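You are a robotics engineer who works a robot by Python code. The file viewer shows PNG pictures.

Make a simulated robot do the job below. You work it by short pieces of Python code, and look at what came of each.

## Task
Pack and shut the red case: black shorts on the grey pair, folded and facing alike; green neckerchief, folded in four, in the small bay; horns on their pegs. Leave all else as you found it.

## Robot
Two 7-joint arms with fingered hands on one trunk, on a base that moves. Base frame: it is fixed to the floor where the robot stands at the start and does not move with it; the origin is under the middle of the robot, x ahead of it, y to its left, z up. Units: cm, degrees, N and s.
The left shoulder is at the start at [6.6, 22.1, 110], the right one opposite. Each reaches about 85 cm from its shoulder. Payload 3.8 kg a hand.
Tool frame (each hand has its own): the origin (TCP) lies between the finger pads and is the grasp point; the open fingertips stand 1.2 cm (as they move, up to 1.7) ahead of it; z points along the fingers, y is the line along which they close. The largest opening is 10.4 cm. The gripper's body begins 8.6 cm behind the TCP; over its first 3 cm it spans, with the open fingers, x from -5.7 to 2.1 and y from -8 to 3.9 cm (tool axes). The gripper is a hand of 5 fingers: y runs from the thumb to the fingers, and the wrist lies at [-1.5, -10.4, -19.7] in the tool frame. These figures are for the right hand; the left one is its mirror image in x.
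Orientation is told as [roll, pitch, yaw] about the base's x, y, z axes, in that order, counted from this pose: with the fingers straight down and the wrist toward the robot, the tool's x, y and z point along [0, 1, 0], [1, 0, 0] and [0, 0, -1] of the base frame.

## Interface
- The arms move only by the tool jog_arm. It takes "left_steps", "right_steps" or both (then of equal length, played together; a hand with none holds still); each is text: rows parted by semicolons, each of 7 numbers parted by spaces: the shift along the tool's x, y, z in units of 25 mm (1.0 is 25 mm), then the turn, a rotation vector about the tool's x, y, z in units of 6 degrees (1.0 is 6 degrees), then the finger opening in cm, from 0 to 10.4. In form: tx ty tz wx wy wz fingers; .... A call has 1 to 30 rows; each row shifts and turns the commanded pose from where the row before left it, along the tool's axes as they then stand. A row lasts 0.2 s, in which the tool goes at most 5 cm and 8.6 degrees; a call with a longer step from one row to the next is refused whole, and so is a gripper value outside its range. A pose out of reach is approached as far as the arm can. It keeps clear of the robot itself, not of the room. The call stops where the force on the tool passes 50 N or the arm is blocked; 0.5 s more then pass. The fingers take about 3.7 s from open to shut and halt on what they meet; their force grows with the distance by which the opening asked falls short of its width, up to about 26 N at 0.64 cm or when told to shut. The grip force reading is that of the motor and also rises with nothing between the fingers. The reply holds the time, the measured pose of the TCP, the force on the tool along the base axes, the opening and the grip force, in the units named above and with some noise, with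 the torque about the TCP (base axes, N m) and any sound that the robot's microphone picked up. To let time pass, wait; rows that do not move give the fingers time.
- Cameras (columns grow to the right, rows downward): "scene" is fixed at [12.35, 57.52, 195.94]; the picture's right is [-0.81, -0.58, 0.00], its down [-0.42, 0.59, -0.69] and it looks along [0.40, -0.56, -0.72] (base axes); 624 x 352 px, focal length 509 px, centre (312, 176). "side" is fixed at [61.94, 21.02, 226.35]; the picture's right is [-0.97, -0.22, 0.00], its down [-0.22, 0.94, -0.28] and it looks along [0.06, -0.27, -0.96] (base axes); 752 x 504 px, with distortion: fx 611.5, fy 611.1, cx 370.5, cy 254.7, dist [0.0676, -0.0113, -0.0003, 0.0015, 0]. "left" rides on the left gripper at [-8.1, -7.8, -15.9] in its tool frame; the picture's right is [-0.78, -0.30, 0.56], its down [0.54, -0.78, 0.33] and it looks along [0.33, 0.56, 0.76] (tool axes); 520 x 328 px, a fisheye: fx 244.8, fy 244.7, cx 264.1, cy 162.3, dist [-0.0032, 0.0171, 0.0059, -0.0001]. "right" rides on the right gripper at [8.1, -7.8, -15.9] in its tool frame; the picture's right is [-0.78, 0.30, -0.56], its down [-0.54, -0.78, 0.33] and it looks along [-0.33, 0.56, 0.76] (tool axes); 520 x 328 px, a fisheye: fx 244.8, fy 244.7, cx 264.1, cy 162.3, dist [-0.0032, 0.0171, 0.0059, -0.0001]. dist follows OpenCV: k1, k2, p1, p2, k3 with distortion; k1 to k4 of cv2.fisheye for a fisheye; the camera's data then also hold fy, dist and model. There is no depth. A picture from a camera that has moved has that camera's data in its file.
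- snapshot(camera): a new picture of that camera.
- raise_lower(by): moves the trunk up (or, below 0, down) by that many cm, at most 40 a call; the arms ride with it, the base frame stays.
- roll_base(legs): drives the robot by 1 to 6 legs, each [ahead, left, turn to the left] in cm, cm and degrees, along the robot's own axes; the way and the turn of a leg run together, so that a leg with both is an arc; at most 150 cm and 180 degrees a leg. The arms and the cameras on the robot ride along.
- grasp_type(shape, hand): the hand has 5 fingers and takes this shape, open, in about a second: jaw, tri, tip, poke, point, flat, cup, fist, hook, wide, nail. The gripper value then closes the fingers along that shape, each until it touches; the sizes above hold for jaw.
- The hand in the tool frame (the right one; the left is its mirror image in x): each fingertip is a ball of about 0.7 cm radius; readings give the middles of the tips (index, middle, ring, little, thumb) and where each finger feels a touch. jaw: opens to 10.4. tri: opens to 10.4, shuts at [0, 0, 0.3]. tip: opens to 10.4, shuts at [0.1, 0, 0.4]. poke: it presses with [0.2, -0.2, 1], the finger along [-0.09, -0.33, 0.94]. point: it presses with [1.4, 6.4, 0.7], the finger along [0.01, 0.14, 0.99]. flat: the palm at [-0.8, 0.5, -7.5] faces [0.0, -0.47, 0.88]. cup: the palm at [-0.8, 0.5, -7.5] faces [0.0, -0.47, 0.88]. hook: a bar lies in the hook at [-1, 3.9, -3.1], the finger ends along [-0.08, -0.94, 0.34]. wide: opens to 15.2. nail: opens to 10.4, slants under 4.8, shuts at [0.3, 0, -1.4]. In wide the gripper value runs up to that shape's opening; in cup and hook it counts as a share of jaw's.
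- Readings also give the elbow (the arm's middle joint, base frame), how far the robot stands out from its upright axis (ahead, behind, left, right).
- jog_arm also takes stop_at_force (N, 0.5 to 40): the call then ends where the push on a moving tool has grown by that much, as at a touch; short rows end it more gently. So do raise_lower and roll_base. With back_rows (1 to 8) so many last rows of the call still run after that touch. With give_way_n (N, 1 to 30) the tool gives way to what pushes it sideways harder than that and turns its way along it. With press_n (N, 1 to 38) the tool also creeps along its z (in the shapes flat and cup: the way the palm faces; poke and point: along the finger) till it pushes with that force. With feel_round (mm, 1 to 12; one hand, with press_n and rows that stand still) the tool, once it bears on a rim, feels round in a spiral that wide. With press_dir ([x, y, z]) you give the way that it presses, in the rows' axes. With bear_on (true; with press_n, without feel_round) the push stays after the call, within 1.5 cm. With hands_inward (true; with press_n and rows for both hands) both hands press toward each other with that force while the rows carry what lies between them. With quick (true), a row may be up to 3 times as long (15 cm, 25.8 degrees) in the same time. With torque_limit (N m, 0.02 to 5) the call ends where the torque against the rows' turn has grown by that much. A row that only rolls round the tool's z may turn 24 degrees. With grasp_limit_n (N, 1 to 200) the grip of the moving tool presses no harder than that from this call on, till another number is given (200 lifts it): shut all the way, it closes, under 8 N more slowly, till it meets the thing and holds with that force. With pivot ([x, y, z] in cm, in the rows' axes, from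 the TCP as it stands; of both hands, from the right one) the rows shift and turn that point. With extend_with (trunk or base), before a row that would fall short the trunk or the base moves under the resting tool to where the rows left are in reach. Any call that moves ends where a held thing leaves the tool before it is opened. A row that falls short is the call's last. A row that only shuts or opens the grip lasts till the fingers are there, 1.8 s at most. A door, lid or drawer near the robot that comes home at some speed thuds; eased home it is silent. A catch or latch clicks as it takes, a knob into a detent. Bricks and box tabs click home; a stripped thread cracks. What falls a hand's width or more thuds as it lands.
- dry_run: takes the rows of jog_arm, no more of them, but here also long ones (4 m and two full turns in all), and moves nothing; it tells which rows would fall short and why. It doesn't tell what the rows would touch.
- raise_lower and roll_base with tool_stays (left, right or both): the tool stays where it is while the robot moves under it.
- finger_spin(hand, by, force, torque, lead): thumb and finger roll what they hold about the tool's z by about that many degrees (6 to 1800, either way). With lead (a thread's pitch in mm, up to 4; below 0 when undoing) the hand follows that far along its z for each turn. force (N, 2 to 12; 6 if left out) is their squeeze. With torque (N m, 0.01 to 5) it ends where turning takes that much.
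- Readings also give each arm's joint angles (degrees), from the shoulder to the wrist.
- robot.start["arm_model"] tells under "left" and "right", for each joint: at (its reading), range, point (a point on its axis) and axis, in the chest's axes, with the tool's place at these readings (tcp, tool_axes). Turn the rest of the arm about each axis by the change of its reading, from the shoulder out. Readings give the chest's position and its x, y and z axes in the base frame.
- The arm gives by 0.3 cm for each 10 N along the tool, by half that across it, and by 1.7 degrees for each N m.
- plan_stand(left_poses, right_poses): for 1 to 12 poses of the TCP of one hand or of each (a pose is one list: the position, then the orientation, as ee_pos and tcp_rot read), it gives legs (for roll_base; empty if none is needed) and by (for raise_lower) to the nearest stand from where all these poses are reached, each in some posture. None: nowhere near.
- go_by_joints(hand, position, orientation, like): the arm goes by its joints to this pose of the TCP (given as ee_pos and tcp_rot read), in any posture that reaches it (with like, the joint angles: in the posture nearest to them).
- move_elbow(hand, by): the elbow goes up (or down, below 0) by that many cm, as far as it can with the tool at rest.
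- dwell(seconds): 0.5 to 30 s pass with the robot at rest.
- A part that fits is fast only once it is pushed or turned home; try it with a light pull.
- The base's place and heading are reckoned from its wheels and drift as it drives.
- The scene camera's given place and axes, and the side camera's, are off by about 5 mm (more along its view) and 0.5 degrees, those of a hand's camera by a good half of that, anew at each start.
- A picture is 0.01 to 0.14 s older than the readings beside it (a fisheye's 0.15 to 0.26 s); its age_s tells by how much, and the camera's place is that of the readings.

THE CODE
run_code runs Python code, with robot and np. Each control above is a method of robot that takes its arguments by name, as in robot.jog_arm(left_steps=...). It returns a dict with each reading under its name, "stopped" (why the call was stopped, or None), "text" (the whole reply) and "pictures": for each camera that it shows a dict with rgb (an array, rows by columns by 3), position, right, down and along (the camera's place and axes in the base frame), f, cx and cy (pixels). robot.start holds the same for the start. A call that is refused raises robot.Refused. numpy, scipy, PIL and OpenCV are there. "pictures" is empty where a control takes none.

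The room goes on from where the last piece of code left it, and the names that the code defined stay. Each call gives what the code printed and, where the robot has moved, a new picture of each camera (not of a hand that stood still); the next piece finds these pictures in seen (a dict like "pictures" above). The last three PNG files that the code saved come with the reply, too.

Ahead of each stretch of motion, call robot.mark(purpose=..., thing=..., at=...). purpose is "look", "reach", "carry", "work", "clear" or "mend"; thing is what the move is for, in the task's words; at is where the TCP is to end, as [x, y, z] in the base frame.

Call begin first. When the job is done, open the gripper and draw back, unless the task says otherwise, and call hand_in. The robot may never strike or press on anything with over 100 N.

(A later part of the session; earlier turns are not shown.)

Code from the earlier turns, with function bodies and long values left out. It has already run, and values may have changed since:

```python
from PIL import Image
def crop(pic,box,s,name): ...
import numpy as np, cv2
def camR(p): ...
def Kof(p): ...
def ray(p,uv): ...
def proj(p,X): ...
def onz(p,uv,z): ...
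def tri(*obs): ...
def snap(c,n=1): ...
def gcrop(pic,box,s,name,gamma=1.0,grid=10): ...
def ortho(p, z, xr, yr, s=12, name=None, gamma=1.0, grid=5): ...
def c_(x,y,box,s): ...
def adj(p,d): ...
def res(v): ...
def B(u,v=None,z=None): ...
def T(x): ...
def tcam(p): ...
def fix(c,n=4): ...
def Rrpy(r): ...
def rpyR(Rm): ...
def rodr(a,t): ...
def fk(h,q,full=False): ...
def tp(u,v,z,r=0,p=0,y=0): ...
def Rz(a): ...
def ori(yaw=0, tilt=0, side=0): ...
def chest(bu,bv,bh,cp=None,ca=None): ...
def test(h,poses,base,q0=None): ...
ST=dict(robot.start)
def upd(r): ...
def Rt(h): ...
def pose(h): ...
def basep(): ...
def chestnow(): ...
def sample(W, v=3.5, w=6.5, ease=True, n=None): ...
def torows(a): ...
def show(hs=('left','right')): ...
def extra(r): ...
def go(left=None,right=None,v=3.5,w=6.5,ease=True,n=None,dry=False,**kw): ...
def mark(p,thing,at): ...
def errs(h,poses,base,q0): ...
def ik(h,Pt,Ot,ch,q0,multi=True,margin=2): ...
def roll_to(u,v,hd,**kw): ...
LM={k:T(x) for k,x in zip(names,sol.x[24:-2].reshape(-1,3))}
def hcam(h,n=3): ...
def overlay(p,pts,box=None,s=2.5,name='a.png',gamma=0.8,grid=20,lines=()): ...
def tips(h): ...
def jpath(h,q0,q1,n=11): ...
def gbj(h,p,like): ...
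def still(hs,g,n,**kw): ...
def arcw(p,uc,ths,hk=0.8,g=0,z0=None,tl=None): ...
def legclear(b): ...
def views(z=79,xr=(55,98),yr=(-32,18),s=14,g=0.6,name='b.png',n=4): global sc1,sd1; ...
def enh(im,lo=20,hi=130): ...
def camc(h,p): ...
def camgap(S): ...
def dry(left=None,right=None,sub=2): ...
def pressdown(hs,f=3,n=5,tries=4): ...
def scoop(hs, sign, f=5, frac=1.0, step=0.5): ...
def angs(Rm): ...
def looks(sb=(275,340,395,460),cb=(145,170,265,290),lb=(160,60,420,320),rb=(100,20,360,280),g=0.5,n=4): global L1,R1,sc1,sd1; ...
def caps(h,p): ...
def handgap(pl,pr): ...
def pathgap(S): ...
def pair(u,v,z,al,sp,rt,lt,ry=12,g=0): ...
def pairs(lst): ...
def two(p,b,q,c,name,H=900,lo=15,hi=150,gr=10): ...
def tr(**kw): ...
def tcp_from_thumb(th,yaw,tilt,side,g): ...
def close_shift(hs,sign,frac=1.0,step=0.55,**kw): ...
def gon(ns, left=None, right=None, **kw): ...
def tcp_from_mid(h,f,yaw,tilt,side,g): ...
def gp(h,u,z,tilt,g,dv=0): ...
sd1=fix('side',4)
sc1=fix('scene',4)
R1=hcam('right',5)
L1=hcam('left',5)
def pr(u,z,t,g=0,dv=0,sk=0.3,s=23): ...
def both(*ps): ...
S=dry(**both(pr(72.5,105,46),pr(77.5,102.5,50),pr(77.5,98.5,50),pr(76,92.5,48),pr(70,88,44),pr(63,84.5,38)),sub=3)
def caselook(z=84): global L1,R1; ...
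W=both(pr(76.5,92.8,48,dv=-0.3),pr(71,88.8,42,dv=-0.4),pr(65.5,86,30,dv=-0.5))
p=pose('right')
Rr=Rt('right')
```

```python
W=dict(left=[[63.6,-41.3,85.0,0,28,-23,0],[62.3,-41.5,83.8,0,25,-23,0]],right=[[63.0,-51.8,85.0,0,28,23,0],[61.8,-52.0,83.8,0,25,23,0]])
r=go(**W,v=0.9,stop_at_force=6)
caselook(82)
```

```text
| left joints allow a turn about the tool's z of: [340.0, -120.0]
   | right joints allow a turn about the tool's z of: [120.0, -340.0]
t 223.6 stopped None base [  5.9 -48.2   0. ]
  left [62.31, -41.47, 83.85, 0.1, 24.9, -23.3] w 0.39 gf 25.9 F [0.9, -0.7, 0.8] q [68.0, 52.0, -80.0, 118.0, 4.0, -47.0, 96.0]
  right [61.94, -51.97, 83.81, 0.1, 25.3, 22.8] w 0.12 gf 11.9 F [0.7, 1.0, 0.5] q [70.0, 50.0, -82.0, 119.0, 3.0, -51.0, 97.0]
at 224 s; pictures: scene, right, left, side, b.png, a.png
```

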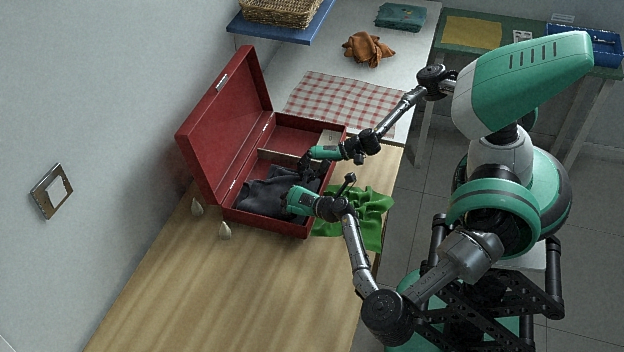

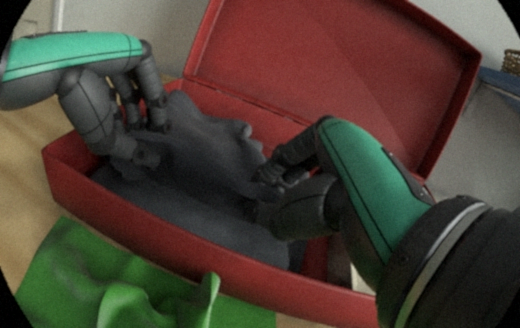

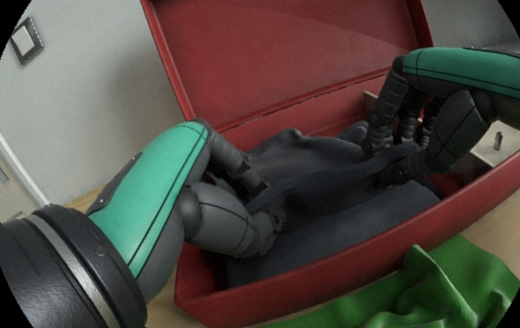

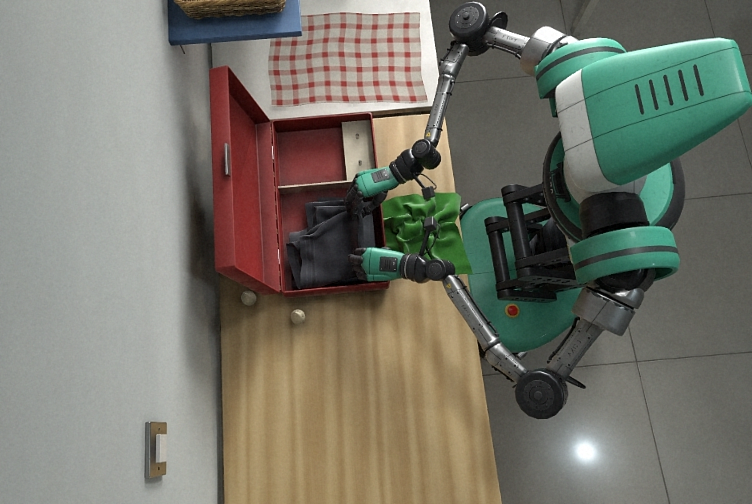

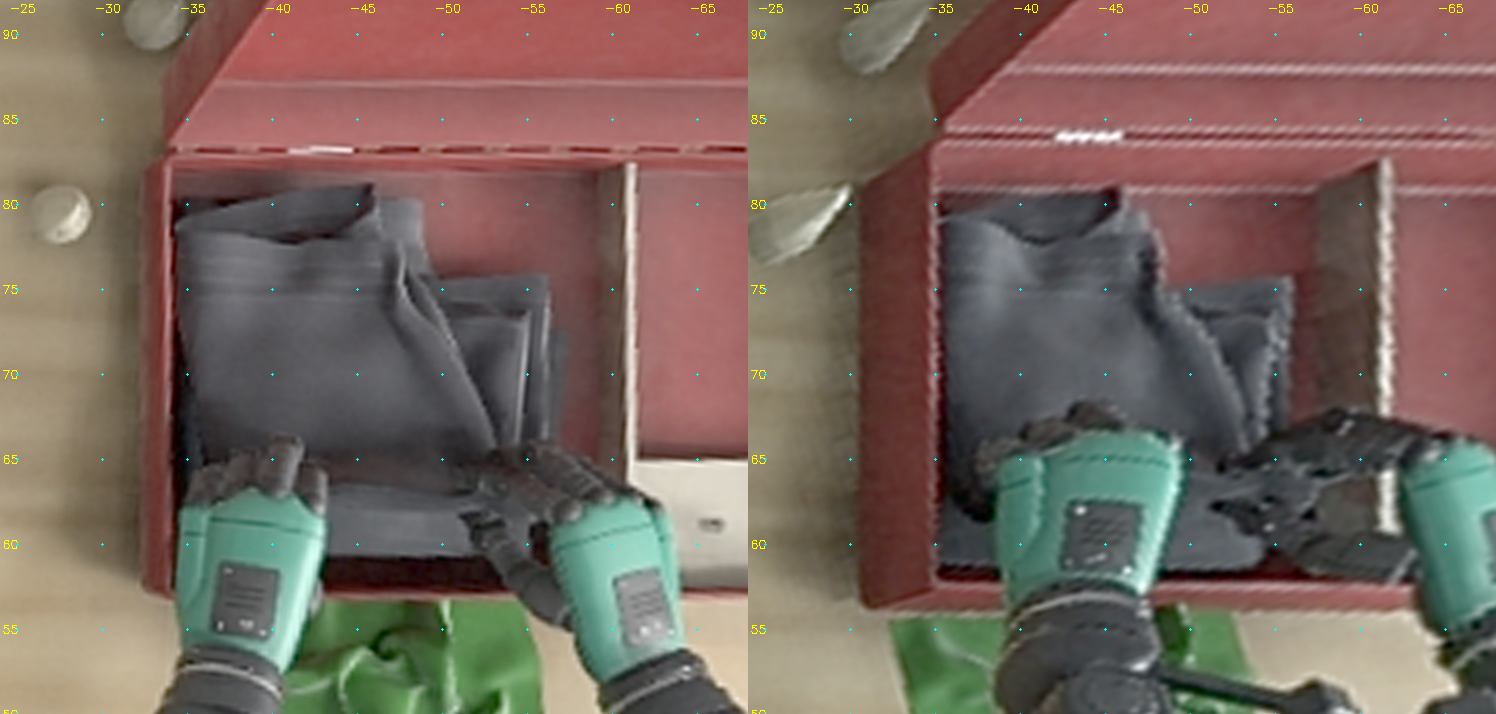

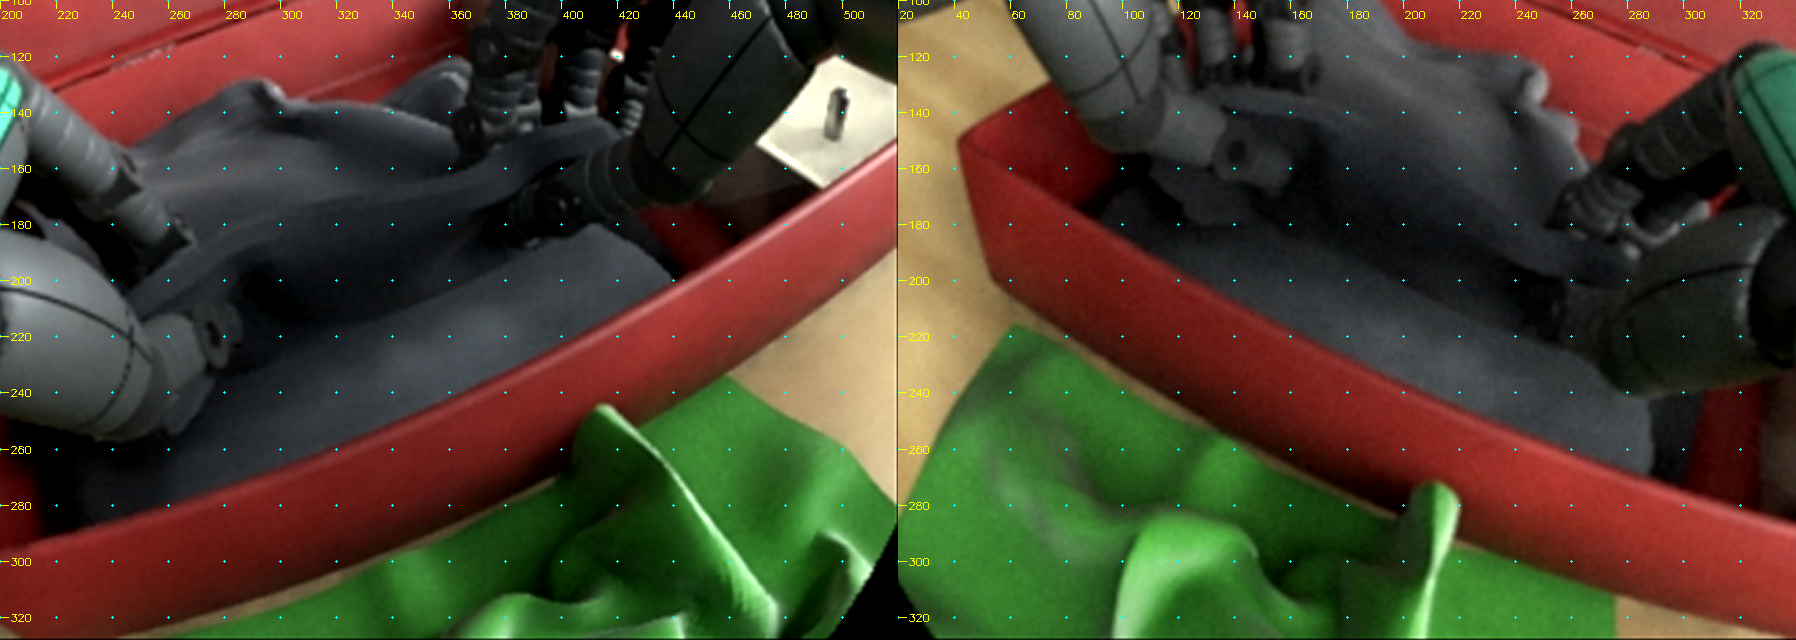

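```python
mark('clear','black shorts',(58,-46.7,94))
Lw=[[62.2,-41.4,84.3,0,22,-23,2.0],[61.3,-41.2,86.4,0,18,-23,4.0],[58,-40,94,0,14,-22,5]]
Rw=[[61.8,-52.0,84.3,0,22,23,2.0],[61.0,-52.2,86.4,0,18,23,4.0],[58,-53,94,0,14,22,5]]
r=gon([5,4,5],left=Lw,right=Rw)
caselook(82)
```

```text
| left joints allow a turn about the tool's z of: [40.0, -110.0]
   | right joints allow a turn about the tool's z of: [100.0, -40.0]
t 227.0 stopped None base [  5.9 -48.2   0. ]
  left [58.05, -40.04, 94.01, 0.2, 13.7, -21.8] w 4.92 gf 0.0 F [0.4, -0.0, 0.5] q [86.0, 58.0, -76.0, 129.0, 40.0, -61.0, 84.0]
  right [57.96, -53.09, 93.93, -0.3, 13.7, 22.3] w 4.89 gf 0.1 F [-0.2, 0.2, 0.0] q [85.0, 55.0, -75.0, 129.0, 39.0, -64.0, 86.0]
at 227 s; pictures: scene, right, left, side, b.png, a.png
```

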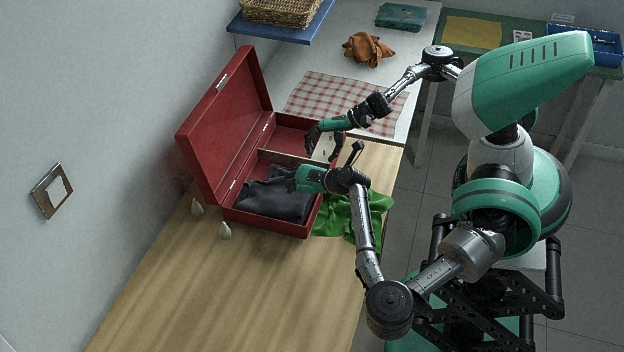

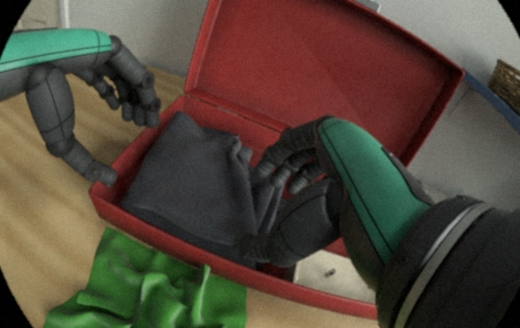

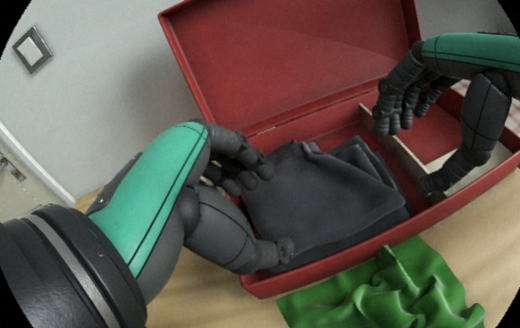

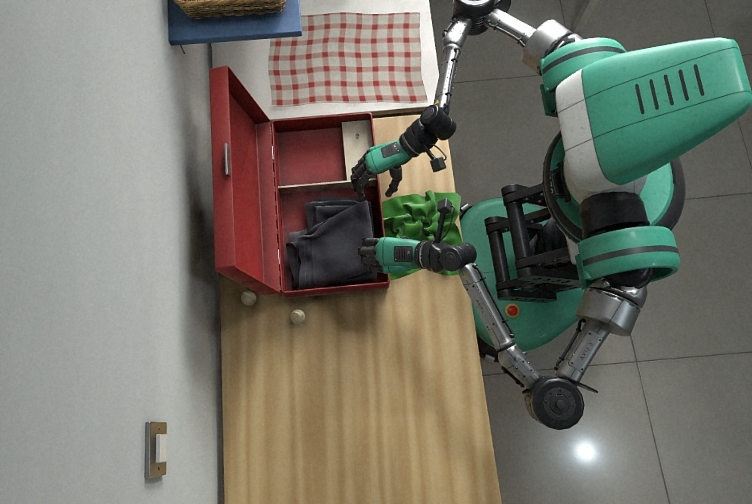

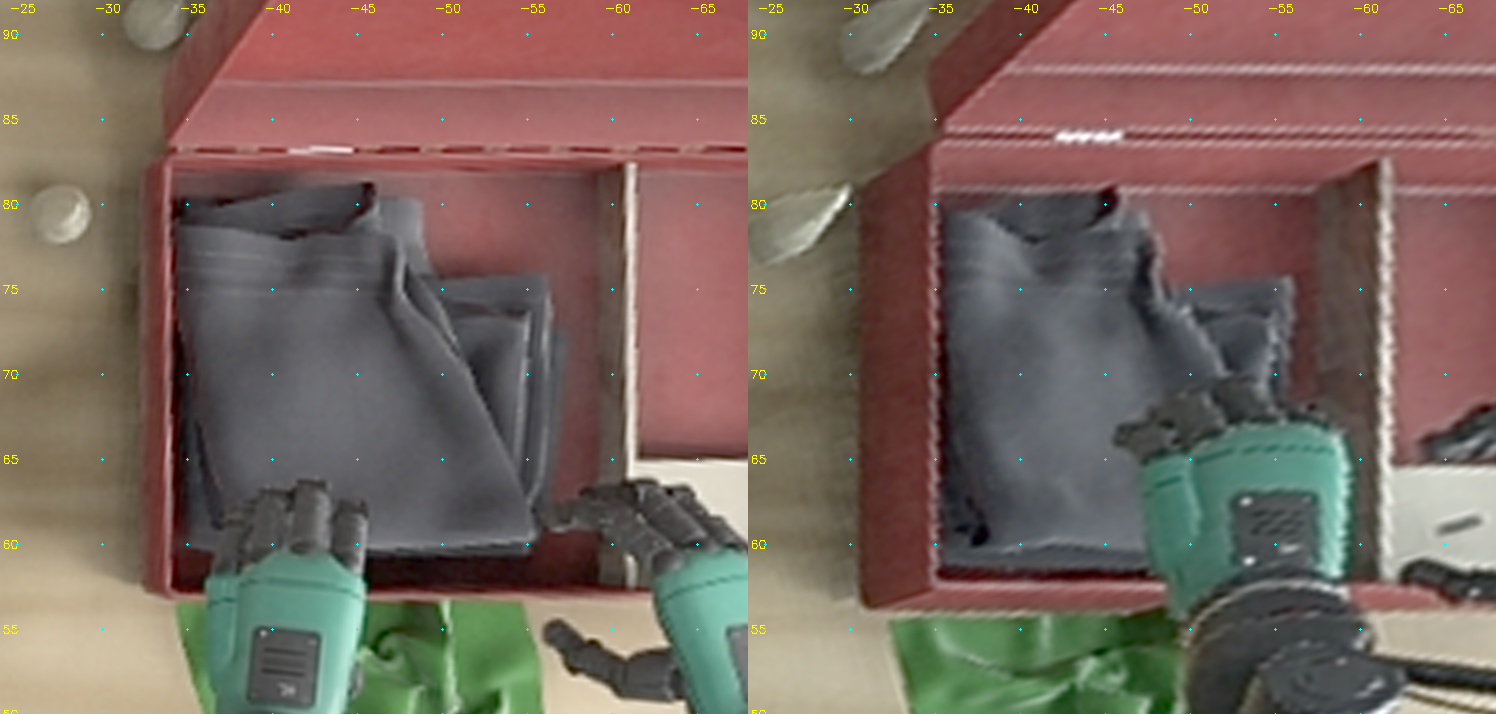

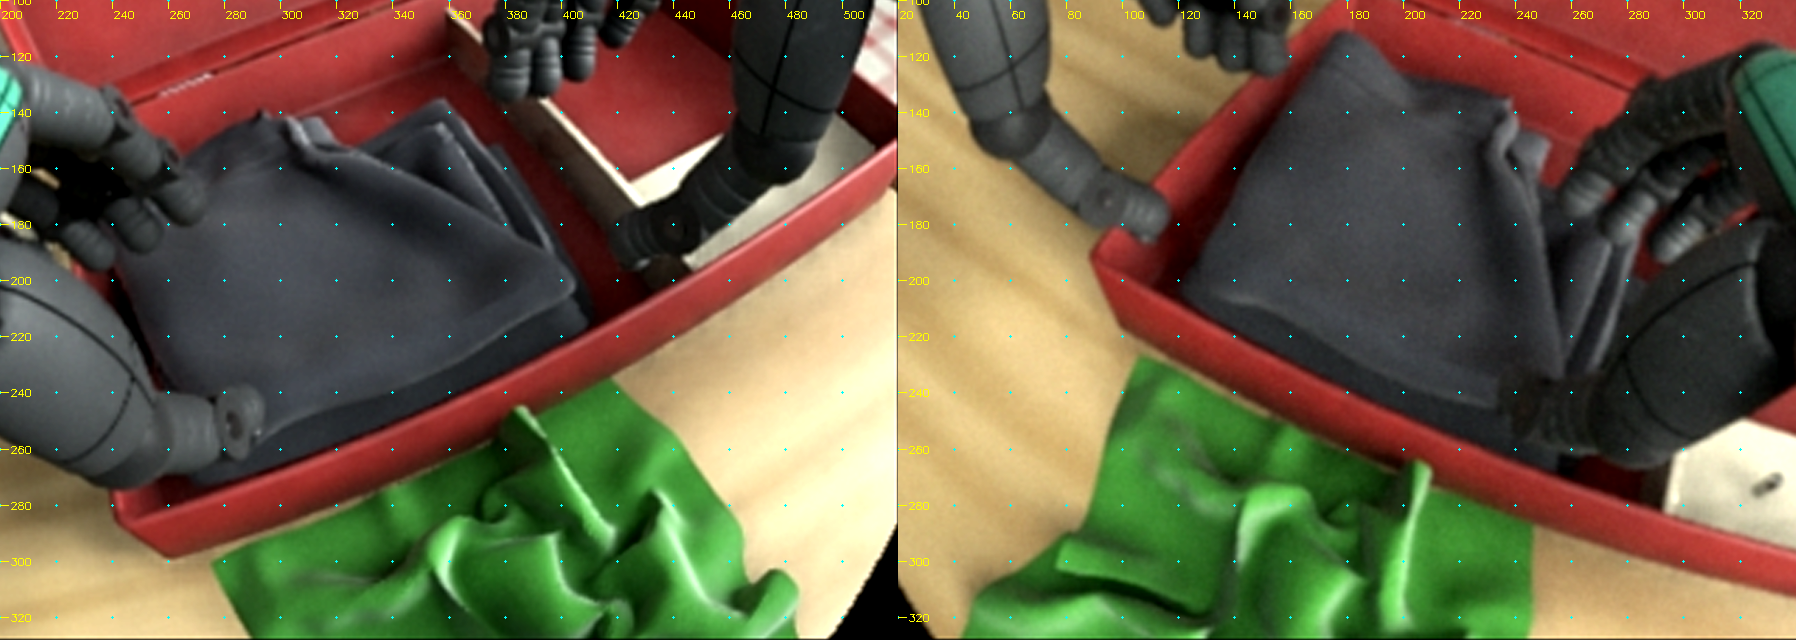

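```python
views(z=78.5,xr=(30,62),yr=(-64,-28),s=24,g=0.8,name='b.png',n=6)
R1=hcam('right',6); L1=hcam('left',6)
a=ortho(L1,78.5,(30,62),(-64,-28),24,None,0.7); b=ortho(R1,78.5,(30,62),(-64,-28),24,None,0.7); Image.fromarray(np.hstack([a,b])).save('a.png')
print(tr(R=(177,111),sc=(243,181)))
```

```text
(array([ 75.72, -38.08,  88.83]), [2.56, 2.56])
at 227 s; pictures: b.png, a.png
```

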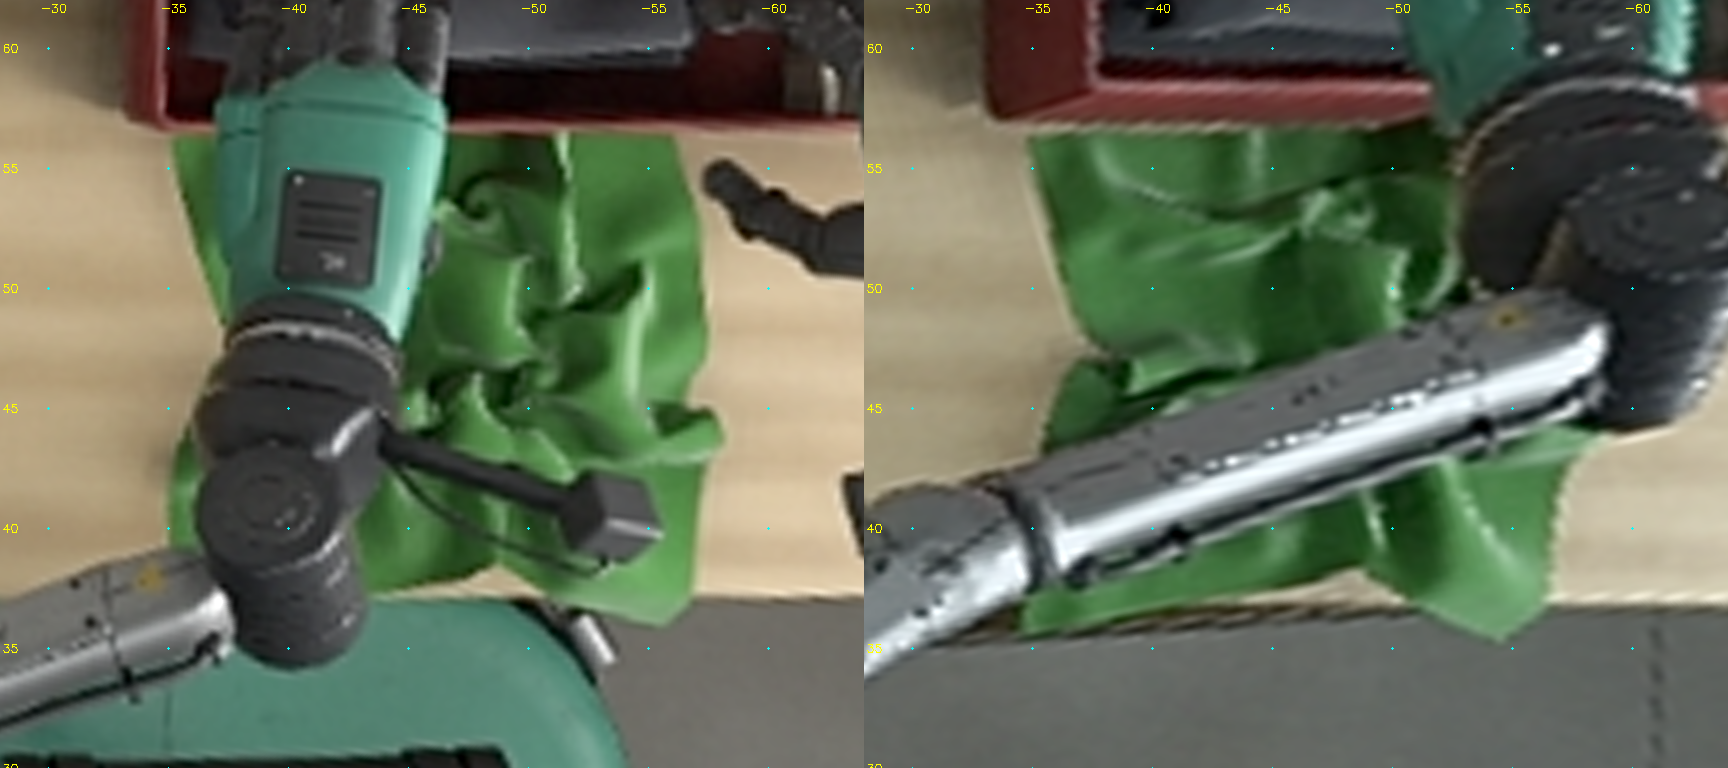

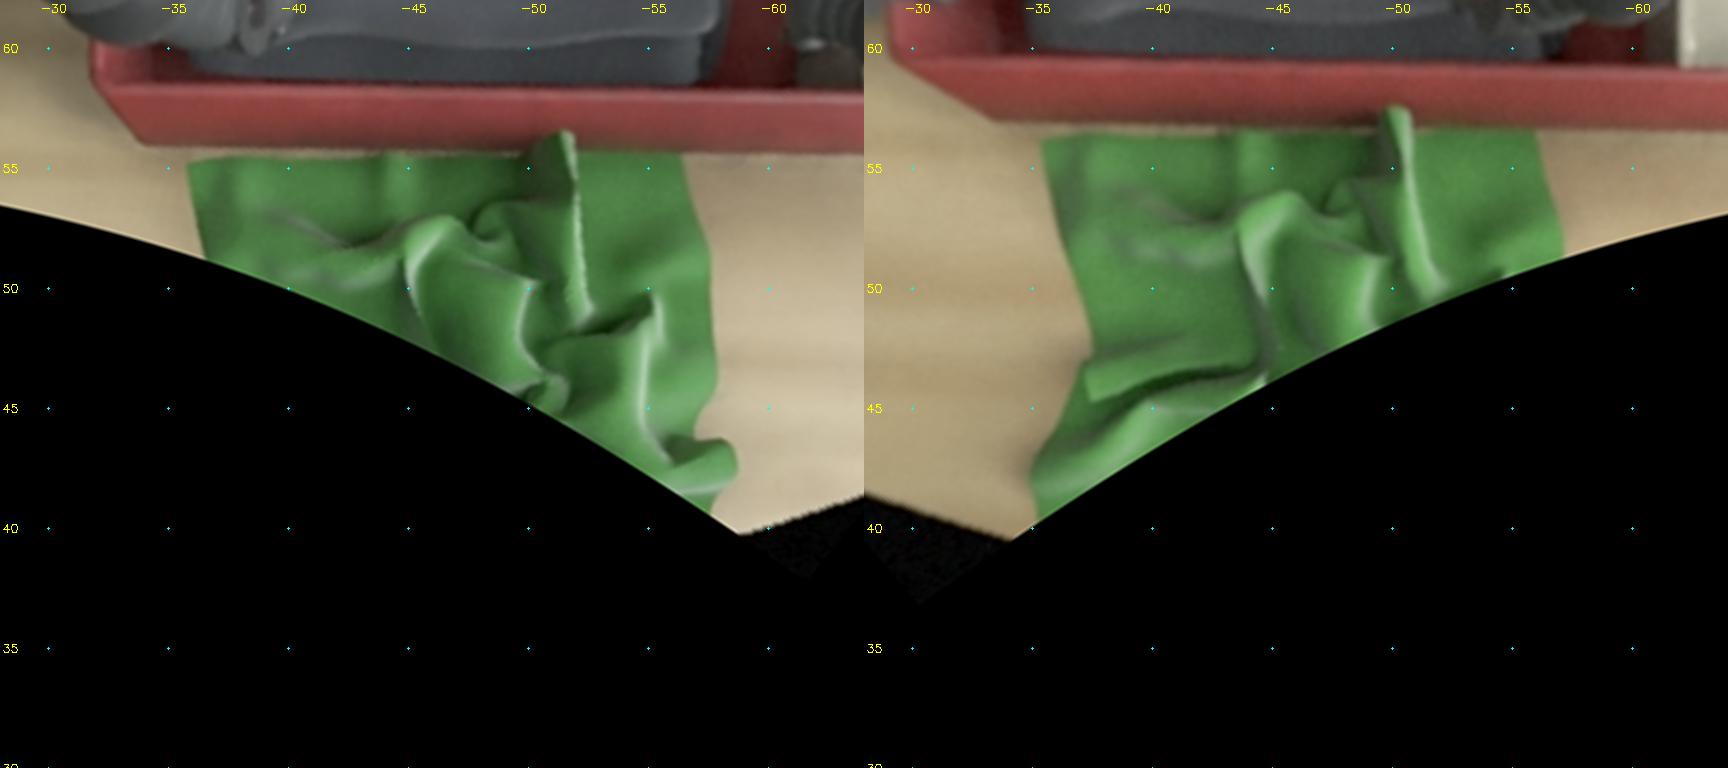

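```python
for h,v,s in (('left',-36.7,-12),('right',-54.7,12)):
    P=[tcp_from_thumb((31,v,77),0,32,s,5),tcp_from_thumb((36,v,76.6),0,30,s,4),tcp_from_thumb((36,v,77.6),0,42,s,0),[42,v+(4 if h=='left' else -4),112,0,20,s,0]]
    for b in [(-4,-46,0),(-8,-46,0),(-12,-46,0)]:
        print(h,b,errs(h,P,b,np.array(ST[h+'_joint angles'])))
print()
for yaw in (90,70):
  for b in [(8,-32,45),(5,-36,45),(8,-36,60),(4,-30,35)]:
    for h,u,s in (('left',36.5,-12),('right',63,12)):
        P=[[u,-6,108,yaw,0,s],[u,5,100,yaw,-5,s],[u,14,93,yaw,-5,s],[u,4,90,yaw,20,s],[u,-4,80.5,yaw,35,s]]
        print(yaw,b,h,errs(h,P,b,np.array(ST[h+'_joint angles'])),round(legclear(b)))
```

```text
left (-4, -46, 0) 1.3(e141,w-76) 0.0(e138,w-67) 0.0(e135,w-66) 0.0(e136,w-83)
left (-8, -46, 0) 0.0(e139,w-66) 0.0(e132,w-59) 0.0(e131,w-56) 0.0(e129,w-81)
left (-12, -46, 0) 0.0(e134,w-63) 0.0(e126,w-56) 0.0(e126,w-53) 0.0(e122,w-82)
right (-4, -46, 0) 1.1(e141,w-71) 0.0(e137,w-64) 0.0(e135,w-61) 0.0(e136,w-87)
right (-8, -46, 0) 0.0(e139,w-68) 0.0(e132,w-60) 0.0(e131,w-56) 0.0(e129,w-83)
right (-12, -46, 0) 0.0(e134,w-63) 0.0(e126,w-56) 0.0(e126,w-52) 0.0(e122,w-82)

90 (8, -32, 45) left 0.0(e115,w-100) 0.0(e120,w-94) 0.0(e115,w-91) 0.0(e124,w-105) 0.0(e108,w-101) 29
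90 (8, -32, 45) right 0.0(e80,w-82) 0.0(e58,w-79) 0.6(e11,w-75) 0.0(e81,w-56) 0.0(e87,w-42) 29
90 (5, -36, 45) left 0.0(e109,w-99) 0.0(e111,w-93) 0.0(e104,w-88) 0.0(e117,w-104) 0.0(e104,w-113) 25
90 (5, -36, 45) right 0.0(e64,w-83) 0.0(e22,w-82) 5.3(e10,w-68) 0.0(e63,w-57) 0.0(e73,w-49) 25
90 (8, -36, 60) left 0.0(e105,w-96) 0.0(e104,w-88) 0.0(e95,w-84) 0.0(e111,w-101) 0.0(e101,w-113) 32
90 (8, -36, 60) right 0.0(e88,w-82) 0.0(e69,w-78) 0.0(e39,w-74) 0.0(e89,w-44) 0.0(e94,w-34) 32
90 (4, -30, 35) left 0.0(e113,w-102) 0.0(e120,w-97) 0.0(e118,w-94) 0.0(e122,w-105) 0.0(e105,w-100) 28
90 (4, -30, 35) right 0.0(e59,w-85) 0.2(e11,w-86) 5.5(e10,w-69) 0.0(e59,w-62) 0.0(e67,w-56) 28
70 (8, -32, 45) left 0.0(e122,w-95) 0.0(e124,w-89) 0.0(e118,w-83) 0.0(e135,w-103) 0.0(e122,w-113) 29
70 (8, -32, 45) right 0.0(e91,w-76) 0.0(e71,w-73) 0.0(e43,w-67) 0.0(e96,w-39) 0.0(e103,w0) 29
70 (5, -36, 45) left 0.0(e116,w-96) 0.0(e114,w-87) 0.0(e107,w-80) 0.0(e127,w-100) 0.0(e118,w-107) 25
70 (5, -36, 45) right 0.0(e78,w-76) 0.0(e50,w-74) 2.4(e10,w-64) 0.0(e82,w-45) 0.0(e92,w-14) 25
70 (8, -36, 60) left 0.0(e111,w-89) 0.0(e107,w-82) 0.0(e98,w-77) 0.0(e121,w-95) 0.0(e115,w-97) 32
70 (8, -36, 60) right 0.0(e98,w-84) 0.0(e80,w-76) 0.0(e57,w-68) 0.0(e103,w-34) 0.0(e109,w11) 32
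70 (4, -30, 35) left 0.0(e121,w-97) 0.0(e125,w-92) 0.0(e121,w-87) 0.0(e134,w-105) 0.0(e119,w-99) 28
70 (4, -30, 35) right 0.0(e74,w-77) 0.0(e47,w-74) 2.4(e10,w-65) 0.0(e79,w-47) 0.0(e88,w-24) 28
at 227 s; pictures: none, as the robot has not moved
```

```python
mark('reach','green neckerchief',(34,-45.7,80))
r=roll_to(-10,-46,0)
Lw=[[35.5,-38,88,0,22,-16,4.5],tcp_from_thumb((31,-36.7,79),0,30,-12,4.5)]
Rw=[[35.5,-53.5,88,0,22,16,4.5],tcp_from_thumb((31,-54.7,79),0,30,12,4.5)]
S=dry(left=Lw,right=Rw,sub=3); print(pathgap(S))
views(z=78.2,xr=(30,62),yr=(-64,-28),s=24,g=0.8,name='b.png',n=4)
R1=hcam('right',4); L1=hcam('left',4)
a=ortho(L1,78.2,(30,62),(-64,-28),24,None,0.7); b=ortho(R1,78.2,(30,62),(-64,-28),24,None,0.7); Image.fromarray(np.hstack([a,b])).save('a.png')
```

```text
t 229.1 stopped None base [-10.4 -46.5  -0.2]
  left [42.09, -37.96, 93.98, 0.1, 13.7, -21.8] w 4.92 gf 0.0 F [0.5, -0.1, 0.6] q [86.0, 58.0, -76.0, 129.0, 40.0, -61.0, 84.0]
  right [41.98, -50.96, 93.96, -0.3, 13.7, 22.3] w 4.89 gf 0.0 F [0.3, 0.1, -0.1] q [85.0, 54.0, -75.0, 129.0, 39.0, -64.0, 86.0]
6 rows: right hand would fall short: row 4 (row 4: joint 4 at its end (1 is at the shoulder); short by 1.7 cm and 2.0 degrees; another posture of the arm reaches the last pose; with extend_with the robot looks for a place from which the rows are in reach)
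(4.2, 'cam', 'cam')
at 229 s; pictures: scene, right, left, side, b.png, a.png
```

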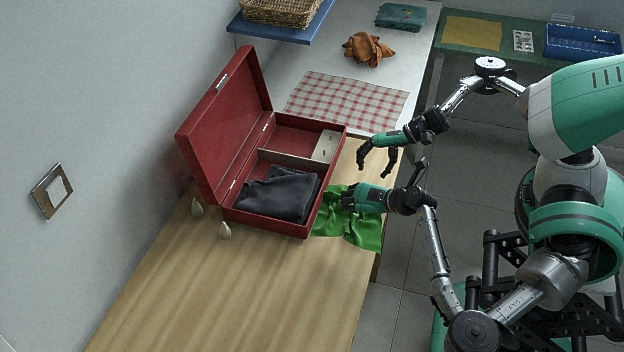

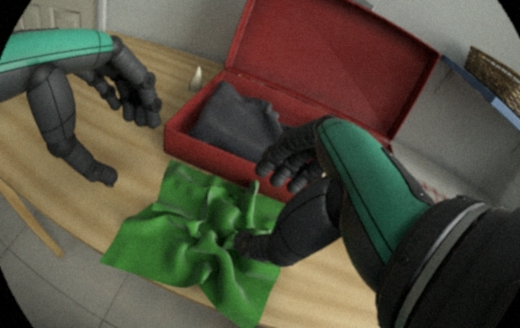

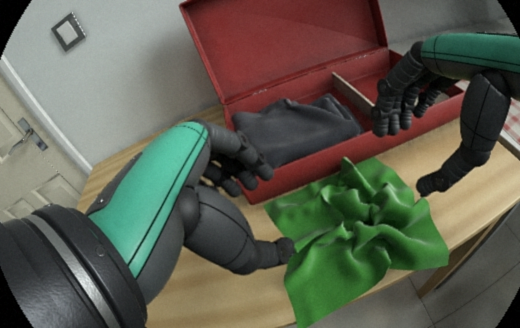

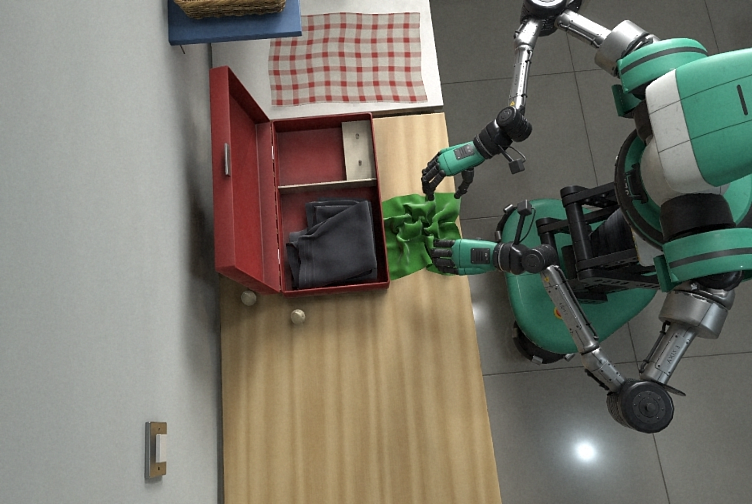

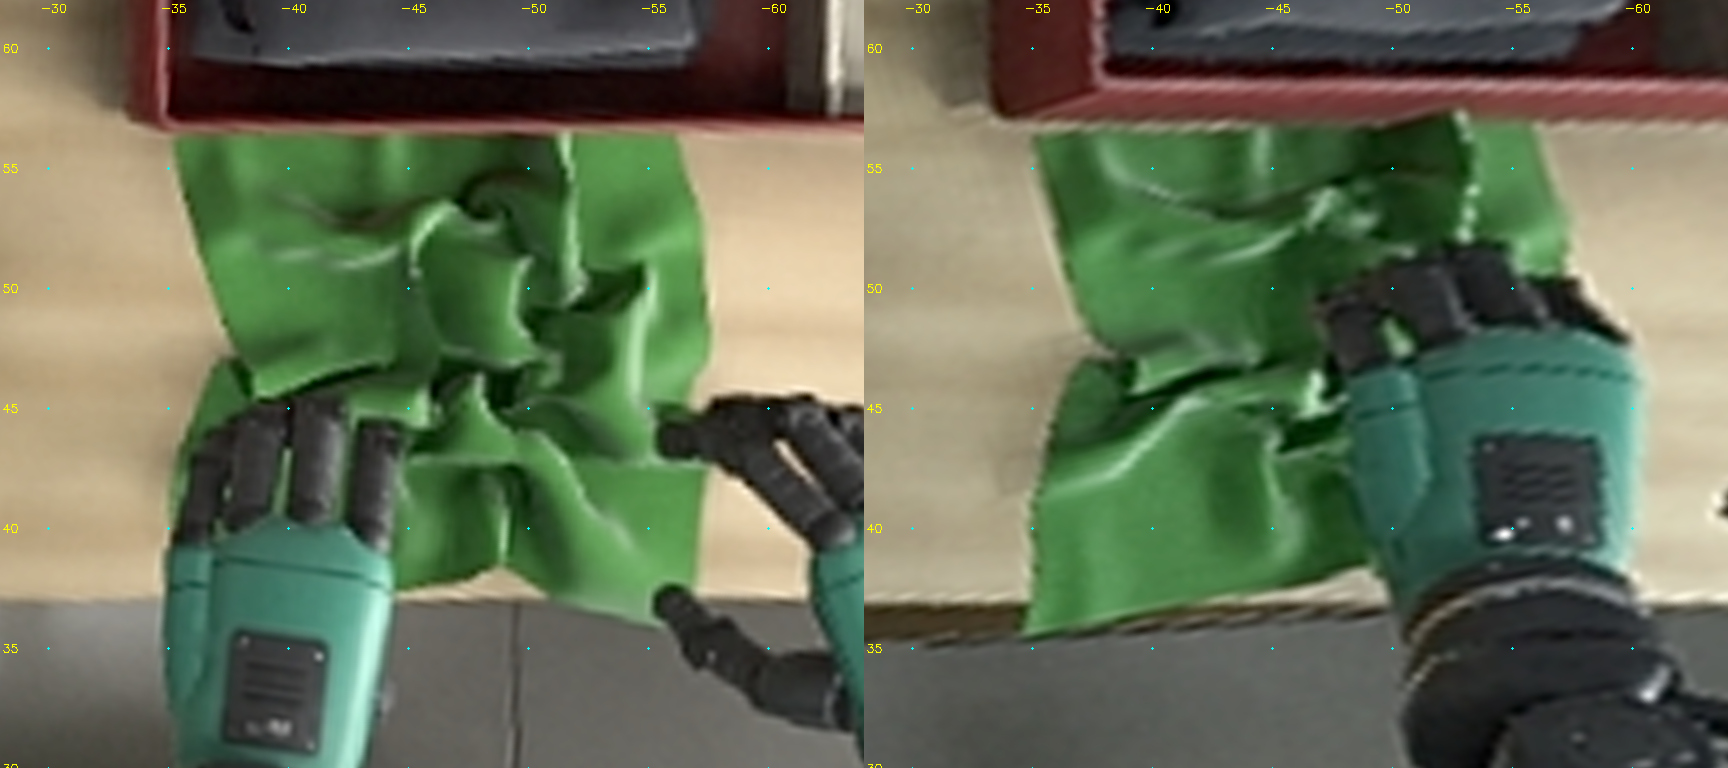

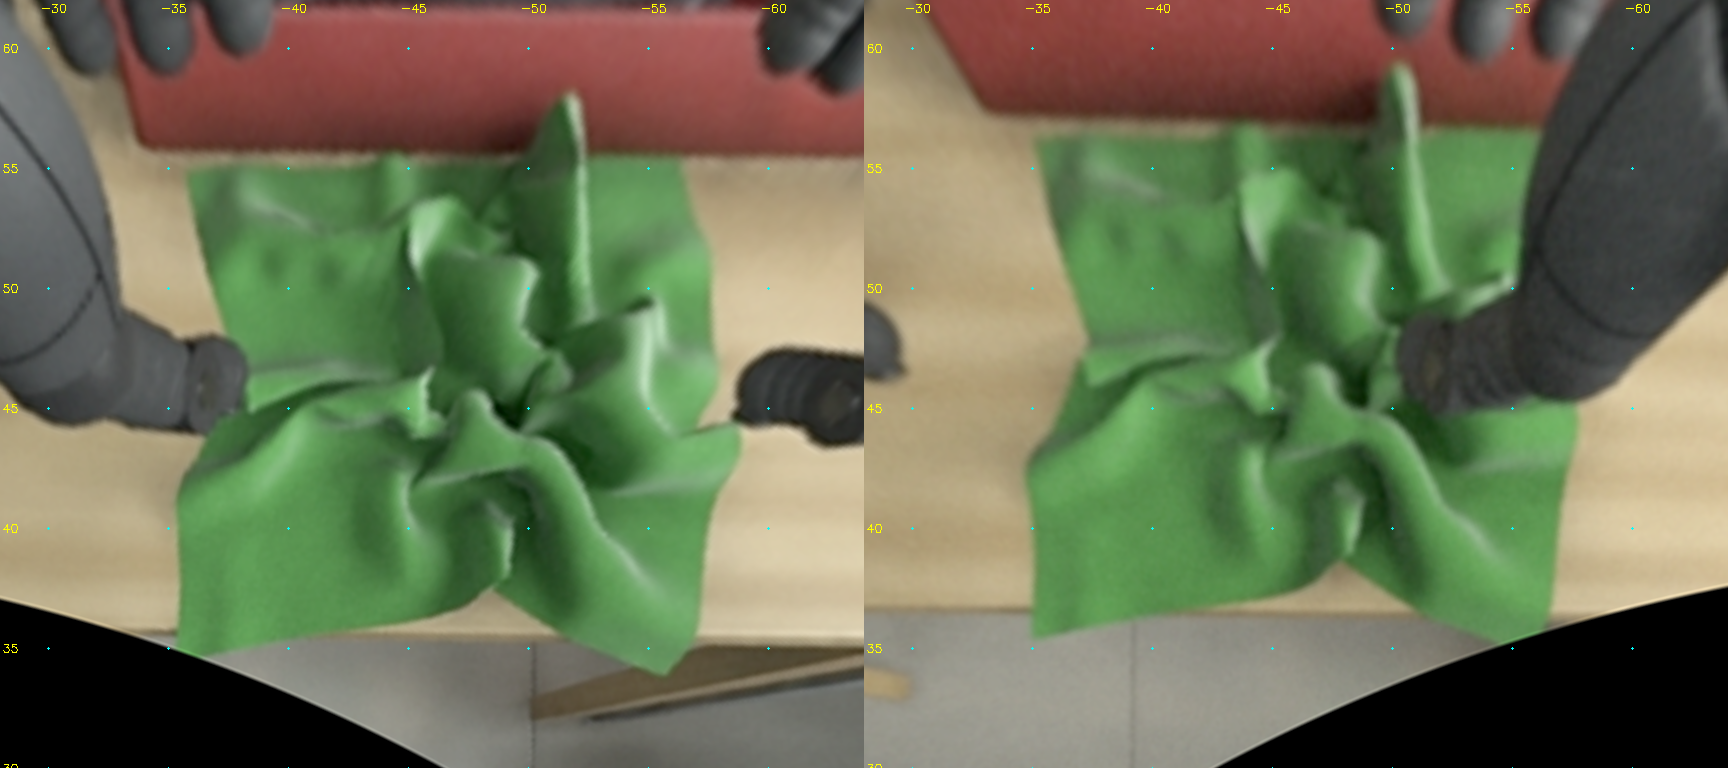

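```python
print(LM)
R1=hcam('right',8); L1=hcam('left',8); sd1=fix('side',8); sc1=fix('scene',8)
pts=list(tips('left'))+list(tips('right'))+[np.array(v) for v in LM.values()] if isinstance(LM,dict) else list(tips('left'))+list(tips('right'))
overlay(L1,pts,(160,0,520,328),3.2,'a.png',0.6,20); overlay(R1,pts,(60,0,460,328),3.2,'b.png',0.6,20)
a=overlay(sd1,pts,(400,150,500,290),6,None,0.7,10); b=overlay(sc1,pts,(320,120,420,260),6,None,0.7,10)
Image.fromarray(np.hstack([a,b])).save('d.png')
```

```text
{'hem far outer': array([ 89.82008401, -22.76114797,  78.56185951]), 'hem far inner': array([ 68.83653457, -22.65899486,  78.54341864]), 'hem near inner': array([ 62.9225666 , -22.70659548,  78.47254343]), 'hem near outer': array([ 41.98447443, -22.77556662,  78.5653284 ]), 'crotch': array([65.72879527, -8.38693299, 78.34609867]), 'waist near': array([51.49129774, 13.26697075, 79.62726174]), 'case rim near left': array([ 56.96772825, -33.553669  ,  84.08907732]), 'case bottom near left': array([ 57.05113506, -33.39786107,  78.42998814]), 'case rim near right': array([ 57.07603876, -78.62140394,  84.09378569]), 'case rim far right': array([ 82.67581365, -78.42080708,  84.09842538]), 'case rim far left': array([ 82.6643861 , -33.25642024,  84.0847558 ]), 'div far top': array([ 82.47091778, -60.87115788,  82.41800626]), 'div near top': array([ 57.57456246, -60.46517025,  83.26331182]), 'lid tip right in': array([ 88.29086479, -78.40568694, 109.26859986]), 'lid tip left in': array([ 88.38888118, -33.33593861, 109.83289931]), 'lid tip left out': array([ 92.63038434, -33.69377481, 108.1196694 ]), 'peg R': array([ 61.17042184, -73.4812672 ,  81.78257115]), 'peg L': array([ 61.15681758, -65.9961    ,  81.7291693 ]), 'shelf corner': array([ 64.9542849 , -78.33087242,  80.8715154 ]),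 'horn1 tip': array([ 79.89171173, -28.17458624,  84.28206874]), 'green near left': array([ 35.63824204, -35.15258057,  77.50555981]), 'green far left': array([ 56.36360652, -35.40714582,  77.82685853]), 'green near right': array([ 35.61931802, -56.94590699,  75.86602915]), 'table corner': array([ 37.00956747, -80.43117886,  77.7197452 ]), 'grey waist right': array([ 80.47345872, -49.29541378,  79.81499837]), 'grey fold right': array([ 59.34310695, -55.47657582,  80.76039349]), 'grey hem': array([ 72.80107276, -58.61029477,  79.06226293]), 'grey hem2': array([ 74.1893785 , -56.85534164,  79.61704211]), 'floor far right': array([ 82.16558208, -78.01323714,  78.597509  ]), 'handle r': array([ 89.02834044, -59.36296287, 111.16374436]), 'handle l': array([ 89.14582137, -52.50108982, 110.88355764])}
at 229 s; pictures: a.png, b.png, d.png
```

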